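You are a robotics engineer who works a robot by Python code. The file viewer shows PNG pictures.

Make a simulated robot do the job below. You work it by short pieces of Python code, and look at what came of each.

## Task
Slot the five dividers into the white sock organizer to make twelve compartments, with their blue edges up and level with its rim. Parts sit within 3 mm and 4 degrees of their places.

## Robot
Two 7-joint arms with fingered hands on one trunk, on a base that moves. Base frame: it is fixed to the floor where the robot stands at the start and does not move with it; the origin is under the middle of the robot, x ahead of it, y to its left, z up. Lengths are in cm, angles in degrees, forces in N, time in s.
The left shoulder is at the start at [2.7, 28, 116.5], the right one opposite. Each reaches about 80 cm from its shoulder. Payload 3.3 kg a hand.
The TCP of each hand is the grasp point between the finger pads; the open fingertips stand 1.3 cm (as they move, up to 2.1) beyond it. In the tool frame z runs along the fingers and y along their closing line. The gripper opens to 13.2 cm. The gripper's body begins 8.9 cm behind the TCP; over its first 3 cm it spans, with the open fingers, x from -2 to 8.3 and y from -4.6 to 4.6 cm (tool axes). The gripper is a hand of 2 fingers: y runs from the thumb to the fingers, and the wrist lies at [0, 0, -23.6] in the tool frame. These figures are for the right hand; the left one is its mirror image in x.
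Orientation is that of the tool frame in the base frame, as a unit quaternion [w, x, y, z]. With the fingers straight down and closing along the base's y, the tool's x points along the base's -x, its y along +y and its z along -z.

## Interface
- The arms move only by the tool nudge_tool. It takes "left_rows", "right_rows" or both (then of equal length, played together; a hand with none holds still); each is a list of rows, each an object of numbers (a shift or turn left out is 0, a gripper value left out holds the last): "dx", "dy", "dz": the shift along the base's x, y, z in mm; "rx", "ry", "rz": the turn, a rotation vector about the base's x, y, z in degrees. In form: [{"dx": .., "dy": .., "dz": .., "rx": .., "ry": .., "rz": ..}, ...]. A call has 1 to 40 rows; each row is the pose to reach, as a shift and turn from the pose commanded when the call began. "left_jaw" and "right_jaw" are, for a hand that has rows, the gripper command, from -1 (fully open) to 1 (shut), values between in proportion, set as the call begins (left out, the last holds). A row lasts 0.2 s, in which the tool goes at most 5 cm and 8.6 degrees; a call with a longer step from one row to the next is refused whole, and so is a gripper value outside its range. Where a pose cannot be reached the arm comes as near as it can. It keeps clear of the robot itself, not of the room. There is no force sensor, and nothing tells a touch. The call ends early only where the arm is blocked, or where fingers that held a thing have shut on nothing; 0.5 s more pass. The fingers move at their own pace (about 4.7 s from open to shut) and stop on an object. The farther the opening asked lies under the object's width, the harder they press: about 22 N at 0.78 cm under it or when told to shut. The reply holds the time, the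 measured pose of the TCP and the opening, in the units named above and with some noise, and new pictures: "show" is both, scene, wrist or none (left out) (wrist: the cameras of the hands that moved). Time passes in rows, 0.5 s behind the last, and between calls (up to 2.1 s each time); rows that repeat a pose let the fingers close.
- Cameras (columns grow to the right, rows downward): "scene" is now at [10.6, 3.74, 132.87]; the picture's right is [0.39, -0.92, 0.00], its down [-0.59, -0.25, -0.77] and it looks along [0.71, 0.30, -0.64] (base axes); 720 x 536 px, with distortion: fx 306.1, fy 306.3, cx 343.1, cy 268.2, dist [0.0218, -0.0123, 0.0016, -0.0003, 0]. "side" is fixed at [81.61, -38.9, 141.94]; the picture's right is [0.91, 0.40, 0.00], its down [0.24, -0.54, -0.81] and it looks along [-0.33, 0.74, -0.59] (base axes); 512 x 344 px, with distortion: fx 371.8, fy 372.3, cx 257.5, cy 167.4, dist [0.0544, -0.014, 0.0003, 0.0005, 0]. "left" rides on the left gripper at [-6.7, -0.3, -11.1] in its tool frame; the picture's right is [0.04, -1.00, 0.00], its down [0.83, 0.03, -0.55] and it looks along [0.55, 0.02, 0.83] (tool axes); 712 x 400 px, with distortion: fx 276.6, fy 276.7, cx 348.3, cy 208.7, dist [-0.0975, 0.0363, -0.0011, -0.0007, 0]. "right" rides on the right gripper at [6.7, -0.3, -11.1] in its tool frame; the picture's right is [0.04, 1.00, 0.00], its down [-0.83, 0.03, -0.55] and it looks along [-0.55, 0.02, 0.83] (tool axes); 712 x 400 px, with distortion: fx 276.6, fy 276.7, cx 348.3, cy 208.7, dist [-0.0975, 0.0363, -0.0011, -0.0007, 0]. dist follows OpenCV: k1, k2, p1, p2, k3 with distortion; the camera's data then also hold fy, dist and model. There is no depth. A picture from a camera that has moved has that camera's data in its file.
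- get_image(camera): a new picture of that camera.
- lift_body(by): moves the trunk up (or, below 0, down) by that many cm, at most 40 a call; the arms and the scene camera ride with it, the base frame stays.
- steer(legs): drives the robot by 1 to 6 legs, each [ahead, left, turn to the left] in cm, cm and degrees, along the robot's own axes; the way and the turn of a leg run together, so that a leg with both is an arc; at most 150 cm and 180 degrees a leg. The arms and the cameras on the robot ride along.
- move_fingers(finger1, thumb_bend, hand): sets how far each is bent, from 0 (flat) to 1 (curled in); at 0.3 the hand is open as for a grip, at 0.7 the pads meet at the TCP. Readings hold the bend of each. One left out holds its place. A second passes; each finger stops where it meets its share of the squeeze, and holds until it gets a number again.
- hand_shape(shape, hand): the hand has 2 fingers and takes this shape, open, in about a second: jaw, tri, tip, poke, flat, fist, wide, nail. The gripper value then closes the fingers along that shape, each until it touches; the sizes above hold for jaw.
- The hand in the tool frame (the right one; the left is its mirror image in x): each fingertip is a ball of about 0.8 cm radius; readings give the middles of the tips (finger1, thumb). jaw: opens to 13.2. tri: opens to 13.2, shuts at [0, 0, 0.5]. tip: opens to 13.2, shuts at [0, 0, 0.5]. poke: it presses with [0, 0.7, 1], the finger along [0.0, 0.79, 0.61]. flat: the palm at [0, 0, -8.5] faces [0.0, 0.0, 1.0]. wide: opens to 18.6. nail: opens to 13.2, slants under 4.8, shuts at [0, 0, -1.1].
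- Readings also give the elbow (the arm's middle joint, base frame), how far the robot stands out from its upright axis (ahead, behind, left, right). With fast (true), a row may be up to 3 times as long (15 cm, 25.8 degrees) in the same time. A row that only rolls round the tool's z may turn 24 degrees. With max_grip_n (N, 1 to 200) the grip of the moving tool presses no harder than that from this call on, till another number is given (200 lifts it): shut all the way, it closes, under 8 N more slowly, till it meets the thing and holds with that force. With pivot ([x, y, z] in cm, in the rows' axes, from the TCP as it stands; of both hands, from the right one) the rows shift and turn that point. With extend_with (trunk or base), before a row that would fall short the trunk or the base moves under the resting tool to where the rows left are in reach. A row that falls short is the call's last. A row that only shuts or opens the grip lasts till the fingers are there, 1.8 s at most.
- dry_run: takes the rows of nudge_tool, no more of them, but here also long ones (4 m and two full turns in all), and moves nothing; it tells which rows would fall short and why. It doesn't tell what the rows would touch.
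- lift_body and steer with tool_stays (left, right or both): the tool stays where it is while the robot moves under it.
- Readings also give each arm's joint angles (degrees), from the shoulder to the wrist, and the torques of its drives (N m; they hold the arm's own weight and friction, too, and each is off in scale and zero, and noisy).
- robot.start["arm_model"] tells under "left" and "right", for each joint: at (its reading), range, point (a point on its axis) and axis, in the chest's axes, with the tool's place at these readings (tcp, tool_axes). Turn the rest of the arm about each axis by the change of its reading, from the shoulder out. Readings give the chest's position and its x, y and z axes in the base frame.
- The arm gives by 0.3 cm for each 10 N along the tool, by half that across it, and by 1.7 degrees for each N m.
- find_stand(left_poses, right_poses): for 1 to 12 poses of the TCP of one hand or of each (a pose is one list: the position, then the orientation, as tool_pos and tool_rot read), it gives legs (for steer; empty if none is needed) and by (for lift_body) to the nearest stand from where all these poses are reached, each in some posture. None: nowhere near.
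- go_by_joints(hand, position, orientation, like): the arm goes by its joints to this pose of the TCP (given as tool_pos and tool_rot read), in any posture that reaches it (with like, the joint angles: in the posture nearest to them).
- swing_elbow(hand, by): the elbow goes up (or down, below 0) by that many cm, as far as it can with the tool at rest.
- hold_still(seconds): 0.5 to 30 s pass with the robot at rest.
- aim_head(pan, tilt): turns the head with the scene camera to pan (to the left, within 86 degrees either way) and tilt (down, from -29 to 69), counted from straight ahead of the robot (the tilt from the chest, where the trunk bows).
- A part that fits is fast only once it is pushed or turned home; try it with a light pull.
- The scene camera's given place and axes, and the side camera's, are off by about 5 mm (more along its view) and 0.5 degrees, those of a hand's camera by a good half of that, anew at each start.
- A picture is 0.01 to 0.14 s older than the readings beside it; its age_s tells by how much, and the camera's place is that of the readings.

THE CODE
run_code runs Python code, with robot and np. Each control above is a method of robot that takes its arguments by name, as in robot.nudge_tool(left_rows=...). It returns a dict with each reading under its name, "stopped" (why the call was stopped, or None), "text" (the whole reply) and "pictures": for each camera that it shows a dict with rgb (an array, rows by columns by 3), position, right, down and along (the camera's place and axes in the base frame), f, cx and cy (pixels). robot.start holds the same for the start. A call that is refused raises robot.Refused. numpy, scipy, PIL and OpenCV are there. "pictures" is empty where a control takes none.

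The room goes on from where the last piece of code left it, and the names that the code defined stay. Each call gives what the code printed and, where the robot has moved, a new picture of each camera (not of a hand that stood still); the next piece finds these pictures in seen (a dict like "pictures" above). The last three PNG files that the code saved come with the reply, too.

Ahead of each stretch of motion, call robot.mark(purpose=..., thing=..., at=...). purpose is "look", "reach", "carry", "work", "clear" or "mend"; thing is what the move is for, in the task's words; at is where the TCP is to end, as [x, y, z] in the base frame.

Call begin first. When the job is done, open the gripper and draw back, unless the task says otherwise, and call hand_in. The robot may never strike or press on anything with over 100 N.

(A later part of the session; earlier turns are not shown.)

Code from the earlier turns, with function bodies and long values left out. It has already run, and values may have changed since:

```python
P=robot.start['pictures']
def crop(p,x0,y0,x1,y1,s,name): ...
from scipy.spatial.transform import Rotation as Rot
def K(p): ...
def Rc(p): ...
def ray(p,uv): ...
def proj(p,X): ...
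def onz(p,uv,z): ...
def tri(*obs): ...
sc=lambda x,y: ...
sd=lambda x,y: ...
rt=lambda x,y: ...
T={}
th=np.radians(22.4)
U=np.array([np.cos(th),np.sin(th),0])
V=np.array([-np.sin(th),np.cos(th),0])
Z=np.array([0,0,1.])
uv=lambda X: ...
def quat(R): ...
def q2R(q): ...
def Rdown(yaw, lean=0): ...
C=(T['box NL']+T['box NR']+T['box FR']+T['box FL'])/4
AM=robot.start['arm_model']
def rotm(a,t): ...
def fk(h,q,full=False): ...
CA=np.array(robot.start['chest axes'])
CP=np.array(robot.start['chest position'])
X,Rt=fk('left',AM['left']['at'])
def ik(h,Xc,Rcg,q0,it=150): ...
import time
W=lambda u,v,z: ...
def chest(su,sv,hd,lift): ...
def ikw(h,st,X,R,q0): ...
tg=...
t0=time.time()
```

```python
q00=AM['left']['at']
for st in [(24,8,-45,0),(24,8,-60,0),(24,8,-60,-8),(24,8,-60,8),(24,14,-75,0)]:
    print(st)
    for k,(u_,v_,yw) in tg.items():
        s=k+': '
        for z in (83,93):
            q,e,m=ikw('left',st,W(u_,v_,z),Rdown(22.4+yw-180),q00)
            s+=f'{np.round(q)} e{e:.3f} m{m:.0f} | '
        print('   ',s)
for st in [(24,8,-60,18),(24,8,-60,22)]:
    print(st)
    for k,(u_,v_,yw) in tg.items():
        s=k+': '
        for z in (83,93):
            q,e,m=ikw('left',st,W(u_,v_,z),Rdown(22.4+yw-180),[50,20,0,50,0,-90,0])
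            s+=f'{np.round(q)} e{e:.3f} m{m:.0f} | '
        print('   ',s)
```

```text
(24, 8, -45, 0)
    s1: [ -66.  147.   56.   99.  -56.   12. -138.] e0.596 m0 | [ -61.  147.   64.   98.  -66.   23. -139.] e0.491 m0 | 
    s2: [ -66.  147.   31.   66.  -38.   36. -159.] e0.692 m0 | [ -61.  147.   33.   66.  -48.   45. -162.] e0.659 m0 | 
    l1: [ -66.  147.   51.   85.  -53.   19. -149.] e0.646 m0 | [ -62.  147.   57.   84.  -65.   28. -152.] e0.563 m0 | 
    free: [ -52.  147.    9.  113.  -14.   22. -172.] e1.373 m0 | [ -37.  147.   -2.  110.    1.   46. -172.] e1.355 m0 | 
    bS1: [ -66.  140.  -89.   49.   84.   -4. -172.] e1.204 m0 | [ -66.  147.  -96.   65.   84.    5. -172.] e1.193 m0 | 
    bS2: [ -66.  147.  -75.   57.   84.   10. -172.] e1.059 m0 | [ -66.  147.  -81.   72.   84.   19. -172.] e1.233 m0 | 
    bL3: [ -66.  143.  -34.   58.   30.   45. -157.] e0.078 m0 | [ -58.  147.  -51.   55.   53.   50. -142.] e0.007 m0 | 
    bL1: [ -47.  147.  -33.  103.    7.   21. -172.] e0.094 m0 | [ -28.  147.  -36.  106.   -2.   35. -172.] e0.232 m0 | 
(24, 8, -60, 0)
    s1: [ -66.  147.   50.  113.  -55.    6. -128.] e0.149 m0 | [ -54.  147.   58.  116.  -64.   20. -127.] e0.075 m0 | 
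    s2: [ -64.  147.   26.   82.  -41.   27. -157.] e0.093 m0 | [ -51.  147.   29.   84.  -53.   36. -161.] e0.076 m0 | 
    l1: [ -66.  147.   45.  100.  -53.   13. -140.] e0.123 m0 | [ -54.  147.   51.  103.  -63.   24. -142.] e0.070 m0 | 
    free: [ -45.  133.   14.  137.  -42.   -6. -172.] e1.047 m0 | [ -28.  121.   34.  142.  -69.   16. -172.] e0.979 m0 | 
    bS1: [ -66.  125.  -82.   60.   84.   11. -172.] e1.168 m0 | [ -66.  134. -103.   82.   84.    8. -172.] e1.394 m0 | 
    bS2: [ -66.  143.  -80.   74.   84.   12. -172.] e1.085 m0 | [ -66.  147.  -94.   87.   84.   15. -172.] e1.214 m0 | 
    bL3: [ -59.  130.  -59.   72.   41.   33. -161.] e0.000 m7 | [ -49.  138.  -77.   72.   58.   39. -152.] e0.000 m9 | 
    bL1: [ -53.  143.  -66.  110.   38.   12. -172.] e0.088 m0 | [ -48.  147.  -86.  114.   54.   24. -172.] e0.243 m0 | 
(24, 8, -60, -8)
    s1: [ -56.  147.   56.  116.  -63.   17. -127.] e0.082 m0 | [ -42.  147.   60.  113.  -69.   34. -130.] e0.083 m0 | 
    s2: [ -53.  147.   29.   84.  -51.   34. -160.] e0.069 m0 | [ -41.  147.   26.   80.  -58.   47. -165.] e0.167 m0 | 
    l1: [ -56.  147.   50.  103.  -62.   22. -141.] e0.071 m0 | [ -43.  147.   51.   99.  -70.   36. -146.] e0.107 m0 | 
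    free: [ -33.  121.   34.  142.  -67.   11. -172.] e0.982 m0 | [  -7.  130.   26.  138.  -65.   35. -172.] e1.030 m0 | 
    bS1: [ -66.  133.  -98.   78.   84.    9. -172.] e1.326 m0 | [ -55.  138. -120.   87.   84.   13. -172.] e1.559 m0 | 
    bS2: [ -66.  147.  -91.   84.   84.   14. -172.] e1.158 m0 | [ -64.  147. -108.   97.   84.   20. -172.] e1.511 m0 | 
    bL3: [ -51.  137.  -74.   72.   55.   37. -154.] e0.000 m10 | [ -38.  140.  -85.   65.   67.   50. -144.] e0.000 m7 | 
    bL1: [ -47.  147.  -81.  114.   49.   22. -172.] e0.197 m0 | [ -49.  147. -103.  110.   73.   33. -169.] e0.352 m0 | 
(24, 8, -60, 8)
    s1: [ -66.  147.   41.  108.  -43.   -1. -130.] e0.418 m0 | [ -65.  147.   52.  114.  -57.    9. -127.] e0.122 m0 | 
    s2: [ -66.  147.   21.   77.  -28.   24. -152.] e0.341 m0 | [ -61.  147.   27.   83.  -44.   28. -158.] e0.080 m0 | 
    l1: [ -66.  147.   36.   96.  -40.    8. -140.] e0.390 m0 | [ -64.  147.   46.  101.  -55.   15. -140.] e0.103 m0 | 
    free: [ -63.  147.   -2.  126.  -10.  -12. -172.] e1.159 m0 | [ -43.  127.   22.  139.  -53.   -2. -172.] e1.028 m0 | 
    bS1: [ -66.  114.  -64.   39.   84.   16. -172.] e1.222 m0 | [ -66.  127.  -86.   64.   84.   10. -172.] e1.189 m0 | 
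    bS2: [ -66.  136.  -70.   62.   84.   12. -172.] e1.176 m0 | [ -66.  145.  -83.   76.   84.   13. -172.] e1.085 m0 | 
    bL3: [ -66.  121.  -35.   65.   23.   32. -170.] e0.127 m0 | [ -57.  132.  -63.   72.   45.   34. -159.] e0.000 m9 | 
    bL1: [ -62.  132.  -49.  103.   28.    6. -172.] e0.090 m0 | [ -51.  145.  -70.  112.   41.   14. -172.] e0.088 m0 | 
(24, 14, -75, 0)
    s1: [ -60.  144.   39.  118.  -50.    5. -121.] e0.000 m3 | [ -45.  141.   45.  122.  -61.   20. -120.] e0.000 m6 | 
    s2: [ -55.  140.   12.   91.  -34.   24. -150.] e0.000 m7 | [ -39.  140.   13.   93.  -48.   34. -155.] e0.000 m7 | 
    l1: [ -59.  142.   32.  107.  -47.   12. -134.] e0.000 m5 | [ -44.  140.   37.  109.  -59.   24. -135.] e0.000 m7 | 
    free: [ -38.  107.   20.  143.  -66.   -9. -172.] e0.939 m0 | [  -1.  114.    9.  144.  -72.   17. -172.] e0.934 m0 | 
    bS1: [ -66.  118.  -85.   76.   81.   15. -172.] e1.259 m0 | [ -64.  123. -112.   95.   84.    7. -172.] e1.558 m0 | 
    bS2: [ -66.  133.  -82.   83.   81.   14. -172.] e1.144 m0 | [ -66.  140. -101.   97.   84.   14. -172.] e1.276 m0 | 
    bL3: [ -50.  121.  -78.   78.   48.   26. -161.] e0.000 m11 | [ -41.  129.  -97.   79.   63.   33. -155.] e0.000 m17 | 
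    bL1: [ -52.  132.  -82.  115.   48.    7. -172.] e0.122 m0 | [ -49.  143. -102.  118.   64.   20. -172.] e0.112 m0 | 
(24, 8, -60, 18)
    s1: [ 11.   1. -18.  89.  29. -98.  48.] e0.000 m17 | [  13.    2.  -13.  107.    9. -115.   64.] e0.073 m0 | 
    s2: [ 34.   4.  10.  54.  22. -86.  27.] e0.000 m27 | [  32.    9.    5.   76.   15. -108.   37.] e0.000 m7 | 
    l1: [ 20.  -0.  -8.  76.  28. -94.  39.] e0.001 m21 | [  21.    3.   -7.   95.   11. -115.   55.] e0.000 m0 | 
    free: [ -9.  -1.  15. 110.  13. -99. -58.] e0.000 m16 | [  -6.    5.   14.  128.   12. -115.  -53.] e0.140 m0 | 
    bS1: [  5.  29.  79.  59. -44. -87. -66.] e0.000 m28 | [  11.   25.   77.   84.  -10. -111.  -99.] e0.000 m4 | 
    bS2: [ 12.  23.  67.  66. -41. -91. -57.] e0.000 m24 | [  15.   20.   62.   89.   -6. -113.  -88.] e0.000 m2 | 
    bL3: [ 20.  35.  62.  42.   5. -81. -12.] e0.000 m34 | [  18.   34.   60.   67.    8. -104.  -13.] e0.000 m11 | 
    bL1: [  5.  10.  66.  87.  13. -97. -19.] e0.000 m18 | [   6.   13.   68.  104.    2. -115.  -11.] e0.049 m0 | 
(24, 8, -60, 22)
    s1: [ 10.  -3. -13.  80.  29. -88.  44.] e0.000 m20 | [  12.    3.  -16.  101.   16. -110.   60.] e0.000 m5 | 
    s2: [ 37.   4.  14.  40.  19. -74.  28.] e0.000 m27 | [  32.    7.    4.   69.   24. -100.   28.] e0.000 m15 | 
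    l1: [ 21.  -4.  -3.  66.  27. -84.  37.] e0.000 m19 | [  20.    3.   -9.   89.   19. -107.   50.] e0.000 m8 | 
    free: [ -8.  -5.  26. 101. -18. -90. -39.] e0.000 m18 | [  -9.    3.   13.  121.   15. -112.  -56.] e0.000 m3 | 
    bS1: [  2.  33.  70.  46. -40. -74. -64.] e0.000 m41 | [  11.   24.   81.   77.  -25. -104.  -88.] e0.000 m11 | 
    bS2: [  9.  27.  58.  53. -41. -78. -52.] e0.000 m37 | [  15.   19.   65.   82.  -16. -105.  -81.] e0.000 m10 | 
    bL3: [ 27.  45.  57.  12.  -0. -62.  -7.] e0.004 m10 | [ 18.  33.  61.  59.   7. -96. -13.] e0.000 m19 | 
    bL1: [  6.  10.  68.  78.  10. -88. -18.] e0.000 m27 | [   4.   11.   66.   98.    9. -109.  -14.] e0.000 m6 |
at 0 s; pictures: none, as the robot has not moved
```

```python
for st in [(24,8,-45,0),(24,8,-45,8),(24,8,-45,14),(24,8,-60,8),(24,8,-60,14),(24,12,-35,8)]:
    print(st)
    for k,(u_,v_,yw) in tg.items():
        s=k+': '
        for z in (83,95):
            q,e,m=ikw('left',st,W(u_,v_,z),Rdown(22.4+yw-180),[80,45,-80,70,-60,0,60])
            s+=f'{np.round(q)} e{e:.3f} m{m:.0f} | '
        print('   ',s)
```

```text
(24, 8, -45, 0)
    s1: [ 85.  11. -85.  84. -84.  -9. 172.] e0.636 m0 | [109.  12. -93.  89. -84.  14. 172.] e0.743 m0 | 
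    s2: [  93.   -2. -138.   22.  -68.   45.  168.] e0.000 m4 | [ 109.   -3. -147.   30.  -73.   59.  168.] e0.019 m0 | 
    l1: [ 86.   9. -84.  58. -84.  -9. 172.] e0.274 m0 | [108.   8. -99.  65. -84.  16. 172.] e0.402 m0 | 
    free: [ 104.   43. -116.  118.  -70.    0.  118.] e0.000 m14 | [ 129.   42. -120.  122.  -73.   21.  121.] e0.000 m11 | 
    bS1: [ 102.   77. -113.   69.  -79.    7.   37.] e0.000 m5 | [ 142.   70. -142.   68.  -84.   15.   36.] e0.215 m0 | 
    bS2: [ 102.   64. -116.   70.  -76.   10.   52.] e0.000 m8 | [ 131.   58. -137.   71.  -84.   22.   51.] e0.025 m0 | 
    bL3: [  94.   51. -124.   28.  -76.   28.  115.] e0.000 m8 | [ 117.   45. -147.   31.  -83.   46.  114.] e0.139 m0 | 
    bL1: [ 101.   80. -108.   94.  -81.    1.  148.] e0.000 m3 | [ 150.   74. -140.   95.  -84.   14.  149.] e0.277 m0 | 
(24, 8, -45, 8)
    s1: [  24.  -11.  -14.   87.  -11. -112.   73.] e0.000 m3 | [ 94.  12. -89.  87. -84.  -1. 172.] e0.700 m0 | 
    s2: [ 62.   3.  -5.  23. -45. -81.  89.] e0.000 m21 | [  98.   -2. -137.   24.  -73.   46.  165.] e0.000 m7 | 
    l1: [ 64.   2. -39.  37. -84. -55. 157.] e0.169 m0 | [ 94.   9. -90.  63. -84.   0. 172.] e0.350 m0 | 
    free: [  86.   42. -110.  108.  -68.  -11.  109.] e0.000 m16 | [ 113.   43. -118.  121.  -71.    7.  120.] e0.000 m13 | 
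    bS1: [ 75.  73. -97.  62. -67.   6.  35.] e0.000 m17 | [ 117.   76. -123.   70.  -84.    8.   38.] e0.011 m0 | 
    bS2: [  81.   61. -102.   61.  -68.    6.   47.] e0.000 m16 | [ 113.   63. -123.   72.  -79.   13.   52.] e0.000 m5 | 
    bL3: [  80.   45. -131.   21.  -58.   41.  126.] e0.000 m16 | [ 103.   51. -129.   31.  -80.   29.  115.] e0.000 m4 | 
    bL1: [ 66.  77. -85.  86. -70.  -4. 143.] e0.000 m14 | [ 120.   80. -121.   95.  -84.    4.  149.] e0.060 m0 | 
(24, 8, -45, 14)
    s1: [  25.  -10.   -7.   74.  -40. -101.   95.] e0.000 m13 | [ 81.  11. -82.  81. -84. -14. 172.] e0.589 m0 | 
    s2: [ 61.  -3.  -2.  11.  -0. -71.  48.] e0.005 m9 | [  90.   -3. -141.   21.  -65.   45.  170.] e0.000 m2 | 
    l1: [ 44.  -4. -10.  45. -59. -85. 114.] e0.000 m19 | [ 82.   8. -80.  55. -84. -14. 172.] e0.223 m0 | 
    free: [  73.   41. -103.   98.  -66.  -18.  100.] e0.000 m18 | [ 100.   43. -115.  116.  -70.   -3.  116.] e0.000 m14 | 
    bS1: [ 63.  66. -93.  51. -59.   9.  33.] e0.000 m25 | [  95.   76. -108.   68.  -76.    6.   37.] e0.000 m8 | 
    bS2: [ 68.  54. -95.  48. -63.   5.  41.] e0.000 m21 | [  97.   63. -112.   69.  -74.    9.   51.] e0.000 m10 | 
    bL3: [  68.   40. -146.   14.  -29.   53.  152.] e0.000 m1 | [  91.   50. -123.   26.  -73.   30.  116.] e0.000 m11 | 
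    bL1: [ 49.  71. -73.  76. -63.  -7. 137.] e0.000 m21 | [  92.   80. -103.   92.  -78.   -0.  147.] e0.000 m6 | 
(24, 8, -60, 8)
    s1: [ 68.  31. -79. 100. -84. -24. 172.] e0.756 m0 | [ 98.  34. -96. 113. -84.   3. 172.] e0.999 m0 | 
    s2: [ 73.  37. -79.  57. -81. -12. 167.] e0.000 m3 | [  99.   41. -102.   72.  -84.    7.  172.] e0.162 m0 | 
    l1: [ 66.  32. -71.  82. -84. -24. 172.] e0.421 m0 | [ 96.  36. -94.  98. -84.   2. 172.] e0.705 m0 | 
    free: [  79.   66. -106.  126.  -70.  -20.  117.] e0.000 m14 | [ 120.   67. -121.  140.  -78.    2.  130.] e0.000 m4 | 
    bS1: [ 37. 100. -83.  81. -44.  15.  48.] e0.000 m40 | [ 23. 117. -62.  91. -51.  24.  51.] e0.000 m30 | 
    bS2: [ 52.  90. -79.  82. -61.   4.  53.] e0.000 m23 | [  0. 115. -34.  95. -52.  22.  66.] e0.000 m32 | 
    bL3: [ 55.  83. -81.  51. -65.  14. 121.] e0.000 m19 | [103.  88. -97.  52. -84.  -3. 113.] e0.247 m0 | 
    bL1: [ 54. 103. -93. 101. -49.   1. 148.] e0.000 m24 | [ 41. 117. -64. 111. -63.  12. 152.] e0.000 m20 | 
(24, 8, -60, 14)
    s1: [  10.   -6.    2.   97.  -23. -106.   81.] e0.000 m9 | [ 84.  33. -91. 108. -84.  -9. 172.] e0.921 m0 | 
    s2: [ 50.  25. -19.  38. -79. -59. 131.] e0.000 m5 | [ 86.  40. -92.  67. -83.  -2. 172.] e0.076 m0 | 
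    l1: [ 49.  25. -47.  67. -84. -43. 172.] e0.149 m0 | [ 82.  35. -85.  92. -84. -10. 172.] e0.609 m0 | 
    free: [ 60.  63. -94. 115. -64. -26. 106.] e0.000 m20 | [ 100.   67. -115.  134.  -75.  -10.  125.] e0.000 m9 | 
    bS1: [ 27.  90. -82.  72. -34.  16.  50.] e0.000 m50 | [ 33. 108. -72.  87. -51.  17.  48.] e0.000 m33 | 
    bS2: [ 44.  83. -81.  73. -50.   5.  52.] e0.000 m34 | [ 30.  96. -49.  88. -69.   7.  55.] e0.000 m15 | 
    bL3: [ 45.  72. -78.  35. -58.  18. 117.] e0.000 m26 | [ 72.  88. -84.  55. -78.   8. 118.] e0.000 m6 | 
    bL1: [ 39.  94. -91.  93. -36.   1. 149.] e0.000 m23 | [ 56. 109. -82. 106. -62.   3. 149.] e0.000 m22 | 
(24, 12, -35, 8)
    s1: [ 56. -18. -18.  32. -64. -86. 124.] e0.000 m5 | [ 93. -19. -88.  28. -84.  -1. 172.] e0.200 m0 | 
    s2: [ 70. -15.  -6.   9.  -0. -75.  50.] e0.173 m7 | [  96.  -18. -147.   15.  -26.   69.  172.] e0.860 m0 | 
    l1: [ 65. -23. -11.  12.  -0. -78.  62.] e0.028 m0 | [  98.  -23. -147.   21.  -58.   60.  172.] e0.278 m0 | 
    free: [  88.   19. -111.   84.  -68.   -2.  100.] e0.000 m16 | [ 109.   20. -116.   97.  -68.   14.  110.] e0.000 m16 | 
    bS1: [  82.   44. -107.   39.  -69.   13.   33.] e0.000 m15 | [ 107.   48. -123.   55.  -77.   21.   41.] e0.000 m7 | 
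    bS2: [  83.   25. -124.   25.  -65.   29.   44.] e0.000 m19 | [ 103.   32. -125.   45.  -76.   27.   48.] e0.000 m8 | 
    bL3: [  80.   26. -147.   12.  -10.   66.  172.] e0.523 m0 | [ 100.   25. -147.   24.  -48.   67.  147.] e0.530 m0 | 
    bL1: [ 80.  51. -97.  69. -72.  -1. 143.] e0.000 m12 | [ 109.   53. -118.   81.  -78.   12.  152.] e0.000 m6 |
at 0 s; pictures: none, as the robot has not moved
```

```python
X0=np.array(robot.start['left_tool_pos']);R0=q2R(robot.start['left_tool_rot'])
def row(X,R,Xs,Rs):
    d=(np.array(X)-Xs)*10;r=np.degrees(Rot.from_matrix(R@Rs.T).as_rotvec())
    return dict(dx=float(d[0]),dy=float(d[1]),dz=float(d[2]),rx=float(r[0]),ry=float(r[1]),rz=float(r[2]))
def Rx(a): # tool down, tool x at angle a from table u
    return Rdown(22.4+a-180)
def emu(st,seq):
    Rb=Rot.from_euler('z',22.4+st[2],degrees=True).as_matrix()
    rows=[row(Rb.T@(W(u_,v_,z)-W(st[0],st[1],0))-Z*st[3],Rb.T@Rx(a),X0,R0) for u_,v_,z,a in seq]
    return robot.dry_run(left_rows=rows)['text']
def mkseq(aL,aS,pre=[]):
    return pre+[(62,-11,93,aL),(62,-11,83,aL),(62,-11,92,aL),(90,30.6,92,aS),(90,30.6,83,aS),(90,30.6,90,aS),(80,-12,90,aL),(80,-12,83,aL),(80,-12,92,aL),
      (96,26,92,aL),(96,26,83,aL),(96,26,92,aL),(68,5,92,aS),(68,5,83,aS),(68,5,92,aS),(84,26,92,aL),(84,26,83,aL)]
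for st in [(26,22,-90,0),(24,14,-75,0),(24,8,-60,14)]:
    print(st,emu(st,mkseq(-90,-180,[(65,0,100,180)])))
```

```text
(26, 22, -90, 0) left hand would fall short: row 14, 15, 16, 17, 18 (row 14: joint 2, 4 at its end (1 is at the shoulder); short by 8.7 cm and 21.0 degrees; another posture of the arm reaches the last pose; with extend_with the robot looks for a place from which the rows are in reach)
left fingertips at the last pose, as now bent (base frame): [[-4.1, 50.5, 82.6], [-4.1, 65.4, 82.6]]
(24, 14, -75, 0) left hand would fall short: row 14, 15, 16, 17 (row 14: joint 2, 4 at its end (1 is at the shoulder); short by 5.1 cm and 13.0 degrees; another posture of the arm reaches the last pose; with extend_with the robot looks for a place from which the rows are in reach)
left fingertips at the last pose, as now bent (base frame): [[1.9, 53.8, 82.6], [5.8, 68.2, 82.6]]
(24, 8, -60, 14) left hand would fall short: row 2, 3, 4, 5, 8, 9, 10, 11, 12, 15 (row 2: joint 1, 2 at its end (1 is at the shoulder); short by 5.3 cm and 35.0 degrees; another posture of the arm reaches the last pose; with extend_with the robot looks for a place from which the rows are in reach)
left fingertips at the last pose, as now bent (base frame): [[10.6, 54.5, 68.6], [18.0, 67.4, 68.6]]
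at 0 s; pictures: scene, side
```

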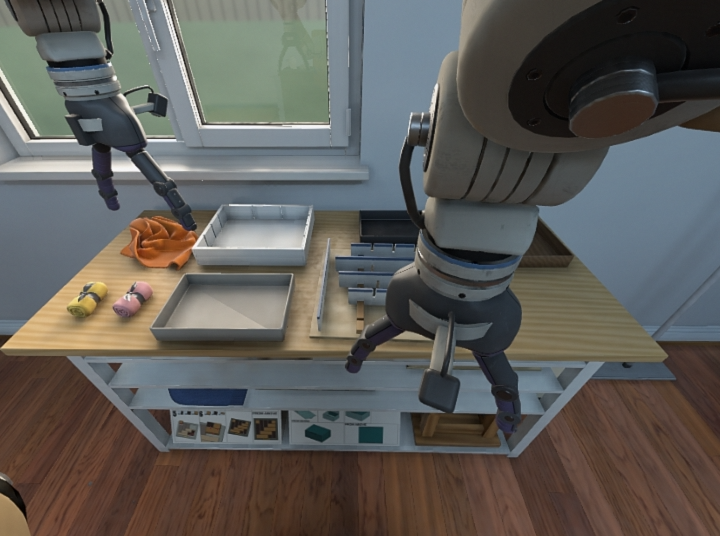

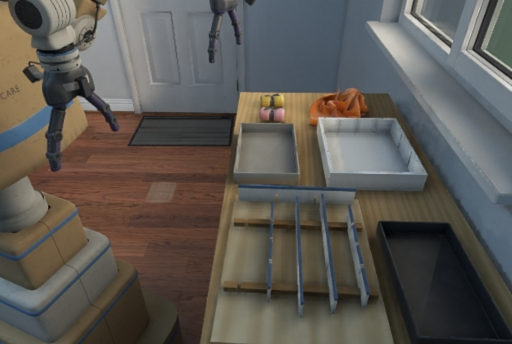

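```python
import re
t0=time.time()
def short(t):
    m=re.search(r'fall short: (.*?)\((.*?);',t)
    return (m.group(1)+m.group(2))[:70] if m else 'OK'
for su in (18,22):
  for hd,svs in ((-75,(12,18)),(-90,(18,24))):
    for sv in svs:
      for lift in (0,8):
        st=(su,sv,hd,lift)
        print(st,'| A:',short(emu(st,mkseq(-90,-180,[(65,0,100,180)]))),'| B:',short(emu(st,mkseq(90,180,[(70,0,100,120)]))))
print(time.time()-t0)
```

```text
(18, 12, -75, 0) | A: OK | B: OK
(18, 12, -75, 8) | A: row 9 row 9: joint 1 at its end (1 is at the shoulder) | B: row 9, 12 row 9: joint 1 at its end (1 is at the shoulder)
(18, 18, -75, 0) | A: OK | B: OK
(18, 18, -75, 8) | A: row 3, 9, 10 row 3: joint 1, 2 at its end (1 is at the shoulder) | B: row 3, 9, 10, 12 row 3: joint 1, 2 at its end (1 is at the shoulder)
(18, 18, -90, 0) | A: OK | B: OK
(18, 18, -90, 8) | A: row 11, 12, 13, 14, 15, 16, 17, 18 row 11: joint 5 at its end (1 is at | B: row 12 row 12: joint 3, 7 at its end (1 is at the shoulder)
(18, 24, -90, 0) | A: OK | B: OK
(18, 24, -90, 8) | A: row 9 row 9: joint 1 at its end (1 is at the shoulder) | B: row 9 row 9: joint 1 at its end (1 is at the shoulder)
(22, 12, -75, 0) | A: row 14, 15, 16, 17 row 14: joint 2, 4 at its end (1 is at the shoulder | B: row 14, 15, 16, 17, 18 row 14: joint 2, 4 at its end (1 is at the shou
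(22, 12, -75, 8) | A: row 1, 3, 11, 12, 13, 14, 15, 16, 17, 18 row 1: joint 2, 4 at its end  | B: row 3, 17, 18 row 3: joint 1, 2 at its end (1 is at the shoulder)
(22, 18, -75, 0) | A: OK | B: row 17 row 17: joint 2, 7 at its end (1 is at the shoulder)
(22, 18, -75, 8) | A: row 3, 4, 11, 12, 14 row 3: joint 1, 2 at its end (1 is at the shoulde | B: row 3, 4, 5, 11, 12, 13, 14, 17, 18 row 3: joint 1, 2 at its end (1 is
(22, 18, -90, 0) | A: row 1, 14, 15, 16, 17, 18 row 1: joint 2, 4 at its end (1 is at the sh | B: row 14, 15, 16, 17, 18 row 14: joint 1, 2 at its end (1 is at the shou
(22, 18, -90, 8) | A: row 1, 2, 14, 16 row 1: joint 4 at its end (1 is at the shoulder) | B: row 14, 16 row 14: joint 4 at its end (1 is at the shoulder)
(22, 24, -90, 0) | A: OK | B: OK
(22, 24, -90, 8) | A: row 9 row 9: joint 1 at its end (1 is at the shoulder) | B: row 9 row 9: joint 1 at its end (1 is at the shoulder)
43.05444264411926
at 0 s; pictures: scene, side
```

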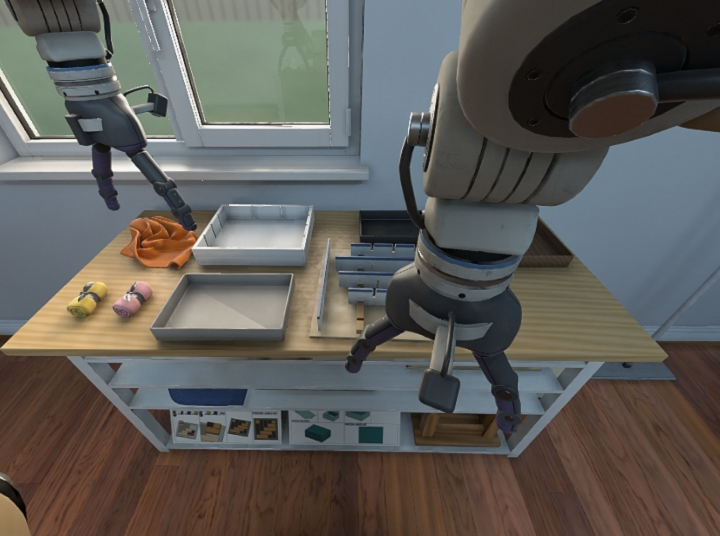

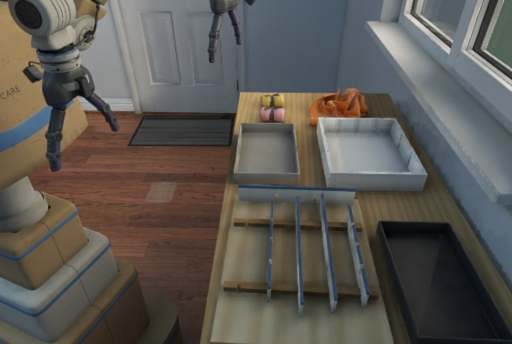

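```python
for st in [(18,16,-78,0),(18,19,-85,0),(16,14,-72,-3)]:
  print(st)
  for k,(u_,v_,yw) in tg.items():
    s=k+': '
    for a,q7 in (((90 if yw else 180),-140),((-90 if yw else 180),0)):
        for z in (83,92):
            q,e,m=ikw('left',st,W(u_,v_,z),Rx(a),[-30,130,0,80,-40,30,q7])
            s+=(f'{np.round(q).astype(int)}' if z==83 else '')+f' e{e:.2f} m{m:.0f} | '
    print('   ',s)
```

```text
(18, 16, -78, 0)
    s1: [ -55  139   27  111  -45   10 -132] e0.00 m8 |  e0.00 m11 | [-56 138  28 111 -47  10  47] e0.00 m9 |  e0.00 m11 | 
    s2: [ -57  142   -3   77  -20   36 -149] e0.00 m5 |  e0.00 m3 | [-59 135  12  74 -38  33  19] e0.00 m7 |  e0.00 m12 | 
    l1: [ -55  140   20   97  -40   19 -142] e0.00 m7 |  e0.00 m9 | [-57 137  24  97 -44  18  36] e0.00 m9 |  e0.00 m11 | 
    free: [-13 112 -15 130 -53  -2 -62] e0.00 m14 |  e0.00 m9 | [-14 114 -16 131 -50  -2 -62] e0.00 m13 |  e0.00 m9 | 
    bS1: [  14  117  -96   81   -8   35 -109] e0.00 m30 |  e0.00 m18 | [   2  116  -95   81    6   35 -101] e0.00 m31 |  e0.00 m17 | 
    bS2: [  10  115  -71   84  -29   30 -109] e0.00 m32 |  e0.00 m22 | [  -4  118  -70   86  -14   32 -100] e0.00 m29 |  e0.00 m19 | 
    bL3: [ -48  107  -76   50   50   40 -149] e0.00 m18 |  e0.00 m20 | [  9 105 -73  57 -33  44 -32] e0.00 m42 |  e0.00 m32 | 
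    bL1: [ -49  126  -83   99   47   16 -170] e0.00 m2 |  e0.00 m5 | [ 27 123 -89 101 -28  20 -21] e0.00 m24 |  e0.00 m14 | 
(18, 19, -85, 0)
    s1: [ -50  134   19  112  -44   10 -131] e0.00 m13 |  e0.00 m15 | [-51 133  21 112 -45   9  48] e0.00 m14 |  e0.00 m16 | 
    s2: [ -53  137  -12   79  -15   36 -147] e0.00 m10 |  e0.00 m6 | [-54 128   6  76 -38  32  19] e0.00 m12 |  e0.00 m17 | 
    l1: [ -50  135   11   99  -38   19 -141] e0.00 m12 |  e0.00 m12 | [-51 132  16  98 -43  17  37] e0.00 m15 |  e0.00 m16 | 
    free: [  6 112 -36 131 -53  -3 -62] e0.00 m13 |  e0.00 m8 | [  0 115 -34 132 -47  -2 -62] e0.00 m12 |  e0.00 m8 | 
    bS1: [  27  119 -111   81   -8   35 -110] e0.00 m28 |  e0.00 m15 | [  16  117 -112   81    7   35 -101] e0.00 m30 |  e0.00 m16 | 
    bS2: [  19  117  -87   86  -23   30 -106] e0.00 m30 |  e0.00 m19 | [  9 118 -86  86 -12  31 -99] e0.00 m29 |  e0.00 m17 | 
    bL3: [ -35  100  -97   46   60   36 -141] e0.00 m24 |  e0.00 m21 | [ 28 108 -99  59 -25  45 -26] e0.00 m39 |  e0.00 m29 | 
    bL1: [ -46  121  -91   99   51   14 -169] e0.00 m3 |  e0.00 m5 | [  26  126 -100  102  -16   21  -17] e0.00 m21 |  e0.00 m9 | 
(16, 14, -72, -3)
    s1: [ -54  141   32  107  -50   16 -138] e0.00 m6 |  e0.00 m6 | [-55 140  34 107 -52  15  41] e0.00 m7 |  e0.00 m7 | 
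    s2: [ -59  147   -2   69  -19   44 -151] e0.02 m0 |  e0.10 m0 | [-61 142  14  66 -39  41  15] e0.00 m5 |  e0.00 m3 | 
    l1: [ -55  144   24   92  -45   25 -148] e0.00 m3 |  e0.00 m3 | [-57 141  30  91 -50  23  30] e0.00 m6 |  e0.00 m5 | 
    free: [-18 117  -4 126 -55   6 -66] e0.00 m18 |  e0.00 m16 | [-18 118  -5 126 -53   6 -66] e0.00 m18 |  e0.00 m16 | 
    bS1: [   1  117  -77   75  -15   42 -112] e0.00 m30 |  e0.00 m19 | [  -5  118  -78   75   -5   42 -106] e0.00 m29 |  e0.00 m19 | 
    bS2: [  -8  116  -50   77  -33   37 -111] e0.00 m31 |  e0.00 m21 | [ -16  120  -53   79  -18   39 -102] e0.00 m27 |  e0.00 m19 | 
    bL3: [ -52  107  -61   37   48   54 -147] e0.00 m14 |  e0.00 m23 | [-30 107 -39  46 -30  55 -30] e0.00 m36 |  e0.00 m32 | 
    bL1: [ -50  133  -80   94   49   22 -165] e0.00 m7 |  e0.00 m7 | [ 21 121 -72  95 -38  25 -25] e0.00 m26 |  e0.00 m17 |
at 0 s; pictures: none, as the robot has not moved
```

```python
def snap(cam,n=6):
    rs=[robot.get_image(camera=cam) for _ in range(n)]
    ps=[r['pictures'][cam] for r in rs]
    p=dict(ps[0]);p['f32']=np.mean([q['rgb'].astype(np.float32) for q in ps],0);p['rgb']=np.clip(p['f32']+.5,0,255).astype(np.uint8)
    for k in ('position','right','down','along'):p[k]=np.mean([q[k] for q in ps],0)
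    p['sd']=np.std([q['position'] for q in ps],0);p['rs']=[{k:v for k,v in r.items() if k!='pictures'} for r in rs]
    return p
S0={c:snap(c,8) for c in ('scene','side','right')}
for c in S0:print(c,S0[c]['position'],S0[c]['sd'])
print(S0['right']['rs'][0])
crop(S0['scene'],185,195,325,275,10,'a.png')
crop(S0['side'],225,105,435,245,7,'b.png')
crop(S0['right'],310,230,500,375,7,'c.png')
```

```text
scene [ 10.6    3.74 132.87] [0. 0. 0.]
side [ 81.61 -38.9  141.94] [0. 0. 0.]
right [ 21.69   2.59 115.45] [0. 0. 0.]
{'stopped': None, 'text': 'taken', 'taken': ''}
at 0 s; pictures: a.png, b.png, c.png
```

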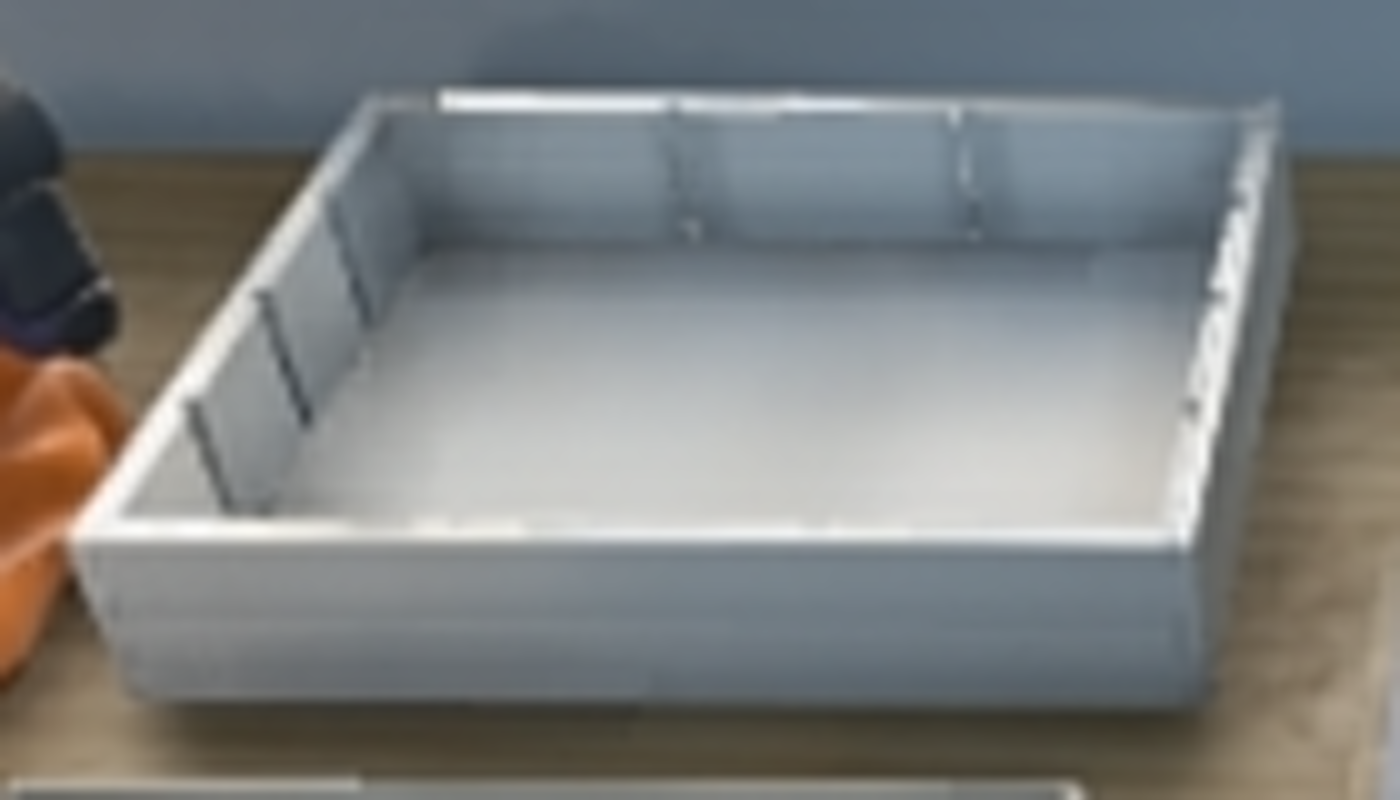

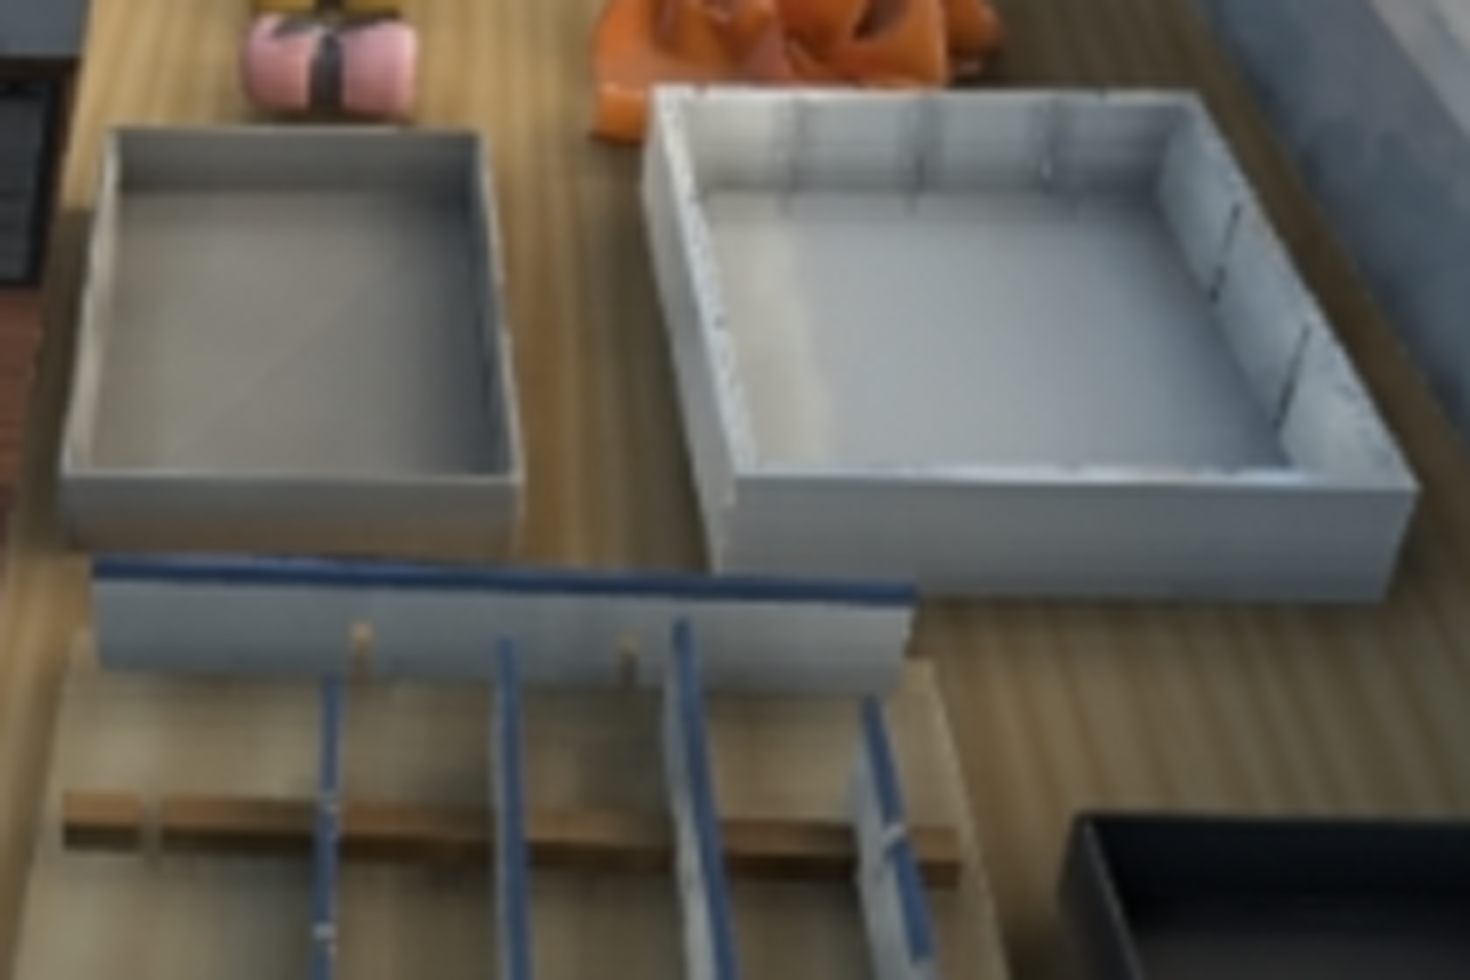

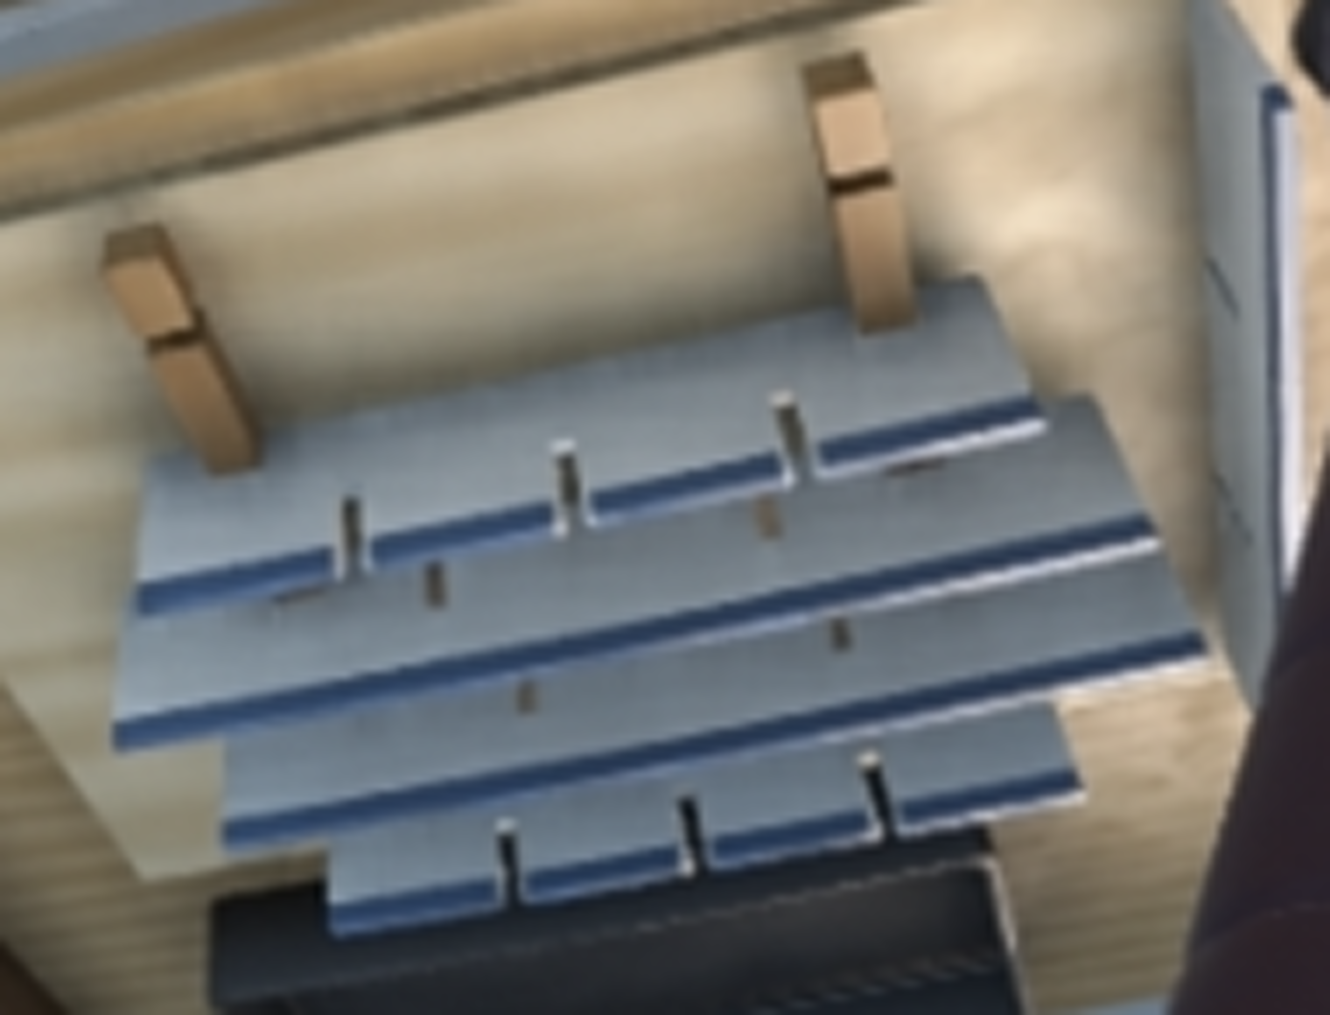

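```python
st=(18,19,-85)
goal=W(st[0],st[1],0)[:2];tn=22.4+st[2]
h=np.radians(tn/2);al=np.array([[np.cos(h),np.sin(h)],[-np.sin(h),np.cos(h)]])@goal/(np.sin(h)/h)
print(goal,tn,al)
Rb=Rot.from_euler('z',tn,degrees=True).as_matrix()
fl=lambda X:[round(float(x),2) for x in X]
robot.mark(purpose='reach',thing='first short divider',at=fl(W(st[0],st[1],0)+Rb@X0))
r=robot.steer(legs=[[float(al[0]),float(al[1]),float(tn)]])
print(r['text']);print(uv(np.array(r['left_tool_pos'])))
```

```text
[ 9.4  24.43] -62.6 [-4.9  27.08]
time: 3.3
left_tool_pos: [65.97, 11.37, 110.72]
left_tool_rot: [-0.001, 0.531, 0.848, 0.001]
left_gripper_width: 13.19
left_shape: jaw
left_bend: [0.3, 0.3]
left_fingertips: [[0.05, 7.32, 0.49], [0.03, -7.52, 0.48]]
left_joint angles: [-18.0, 146.6, 19.8, 87.4, -79.5, 52.1, -156.7]
left_joint torques: [7.91, 4.35, 2.07, -3.76, 0.04, -0.09, -0.14]
left_elbow: [54.46, 30.67, 138.95]
right_tool_pos: [24.51, -0.23, 104.34]
right_tool_rot: [-0.002, 0.532, 0.847, -0.001]
right_gripper_width: 13.17
right_shape: jaw
right_bend: [0.3, 0.3]
right_fingertips: [[-0.06, 7.45, 0.5], [-0.04, -7.41, 0.56]]
right_joint angles: [130.4, -13.7, -88.7, 85.8, -83.8, 37.6, 102.1]
right_joint torques: [9.84, 4.17, 3.9, -2.38, -0.01, 0.1, -0.08]
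right_elbow: [3.62, -5.76, 133.53]
trunk travel left (down, up): [-44.7, 31.4]
robot x, y, heading: [9.6, 24.07, -63.9]
stands out: [45.1, 28.9, 53.5, 34.1]
chest position: [10.24, 23.18, 116.49]
chest axes: [[0.4349, -0.8997, -0.0373], [0.9003, 0.4353, -0.0018], [0.0179, -0.0328, 0.9993]]
head pan, tilt: [23.2, 39.6]
[ 65.33 -14.63 110.72]
at 3 s; pictures: scene, right, left, side
```

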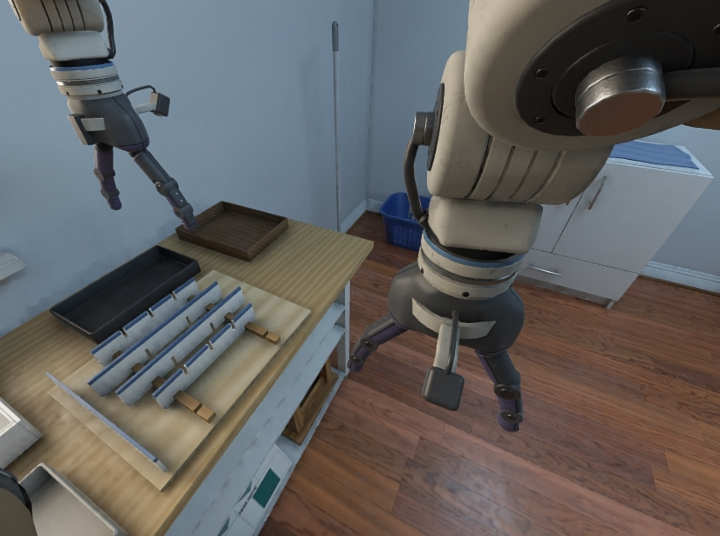

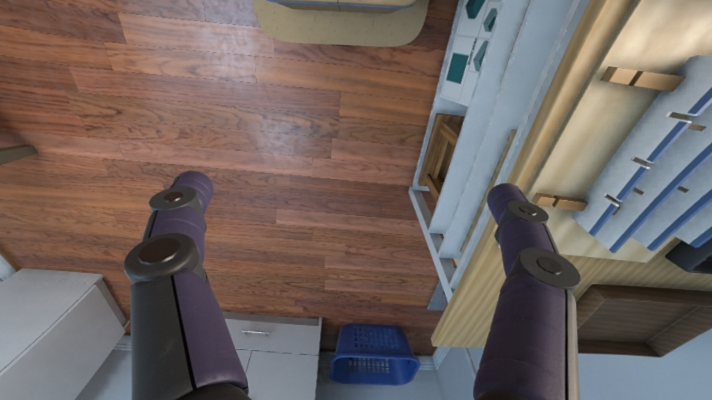

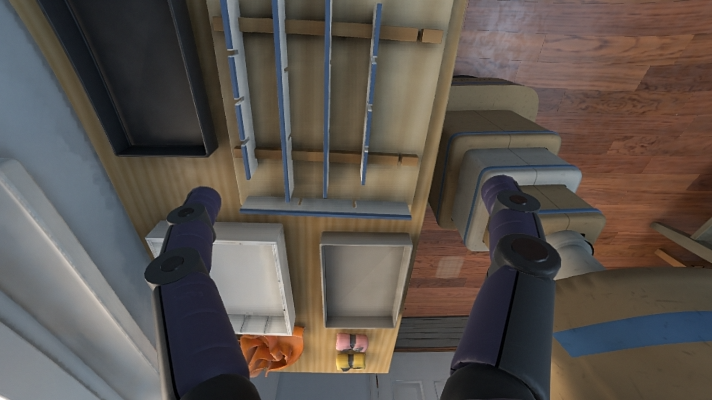

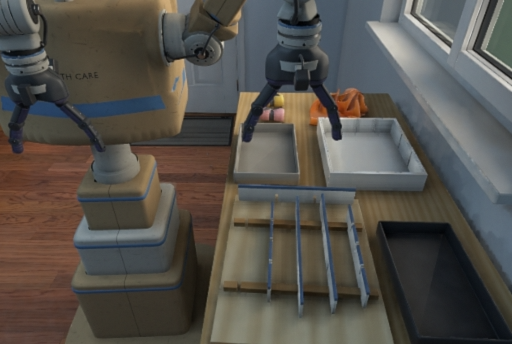

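```python
LAST=r
S1={c:snap(c,5) for c in ('scene','left','right','side')}
crop(S1['left'],190,0,450,230,5,'a.png')
crop(S1['scene'],30,265,320,495,5,'b.png')
crop(S1['left'],135,210,305,345,8,'c.png')
for k in T: print(k,proj(S1['left'],T[k])[0],(proj(S1['left'],T[k])[0]-[190,0]+.5)*5-.5,(proj(S1['scene'],T[k])[0]-[30,265]+.5)*5-.5)
```

```text
box NL [294.24 335.17] [ 523.19 1677.86] [-176.96 1135.13]
box NR [277.96 240.07] [ 441.82 1202.37] [-35.49 758.26]
box FR [146.34 237.47] [-216.32 1189.34] [-385.42  452.66]
box FL [194.52 331.2 ] [  24.59 1658.  ] [-740.27  922.57]
box NR bot [283.41 222.48] [ 469.04 1114.42] [ 61.8  845.64]
box NL bot [300.12 317.2 ] [ 552.58 1587.99] [-530.15 1496.42]
free near top [413.54 217.33] [1119.72 1088.63] [624.05 963.47]
free far top [241.34 210.98] [ 258.7 1056.9] [ 84.05 529.56]
free near bot [407.13 202.17] [1087.67 1012.84] [ 679.48 1014.91]
s1 L [365.08 184.22] [877.39 923.12] [611.23 639.12]
l1 L [326.8 196.2] [686.01 982.98] [429.59 625.11]
l2 L [289.67 200.92] [ 500.35 1006.61] [289.05 577.55]
s2 L [249.51 178.93] [299.57 896.64] [301.93 420.27]
s1 R [382.28  -2.25] [963.41  -9.27] [1102.94  181.89]
l1 R [330.42 -37.41] [ 704.12 -185.05] [1047.29  100.28]
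l2 R [274.43 -25.97] [ 424.16 -127.86] [932.39  74.89]
s2 R [222.53 -10.63] [164.66 -51.14] [817.55  53.01]
board NL [411.81 209.6 ] [1111.05 1049.99] [ 659.26 1116.45]
board NR [471.53 -74.81] [1409.63 -372.03] [1399.47  225.23]
at 3 s; pictures: a.png, b.png, c.png
```

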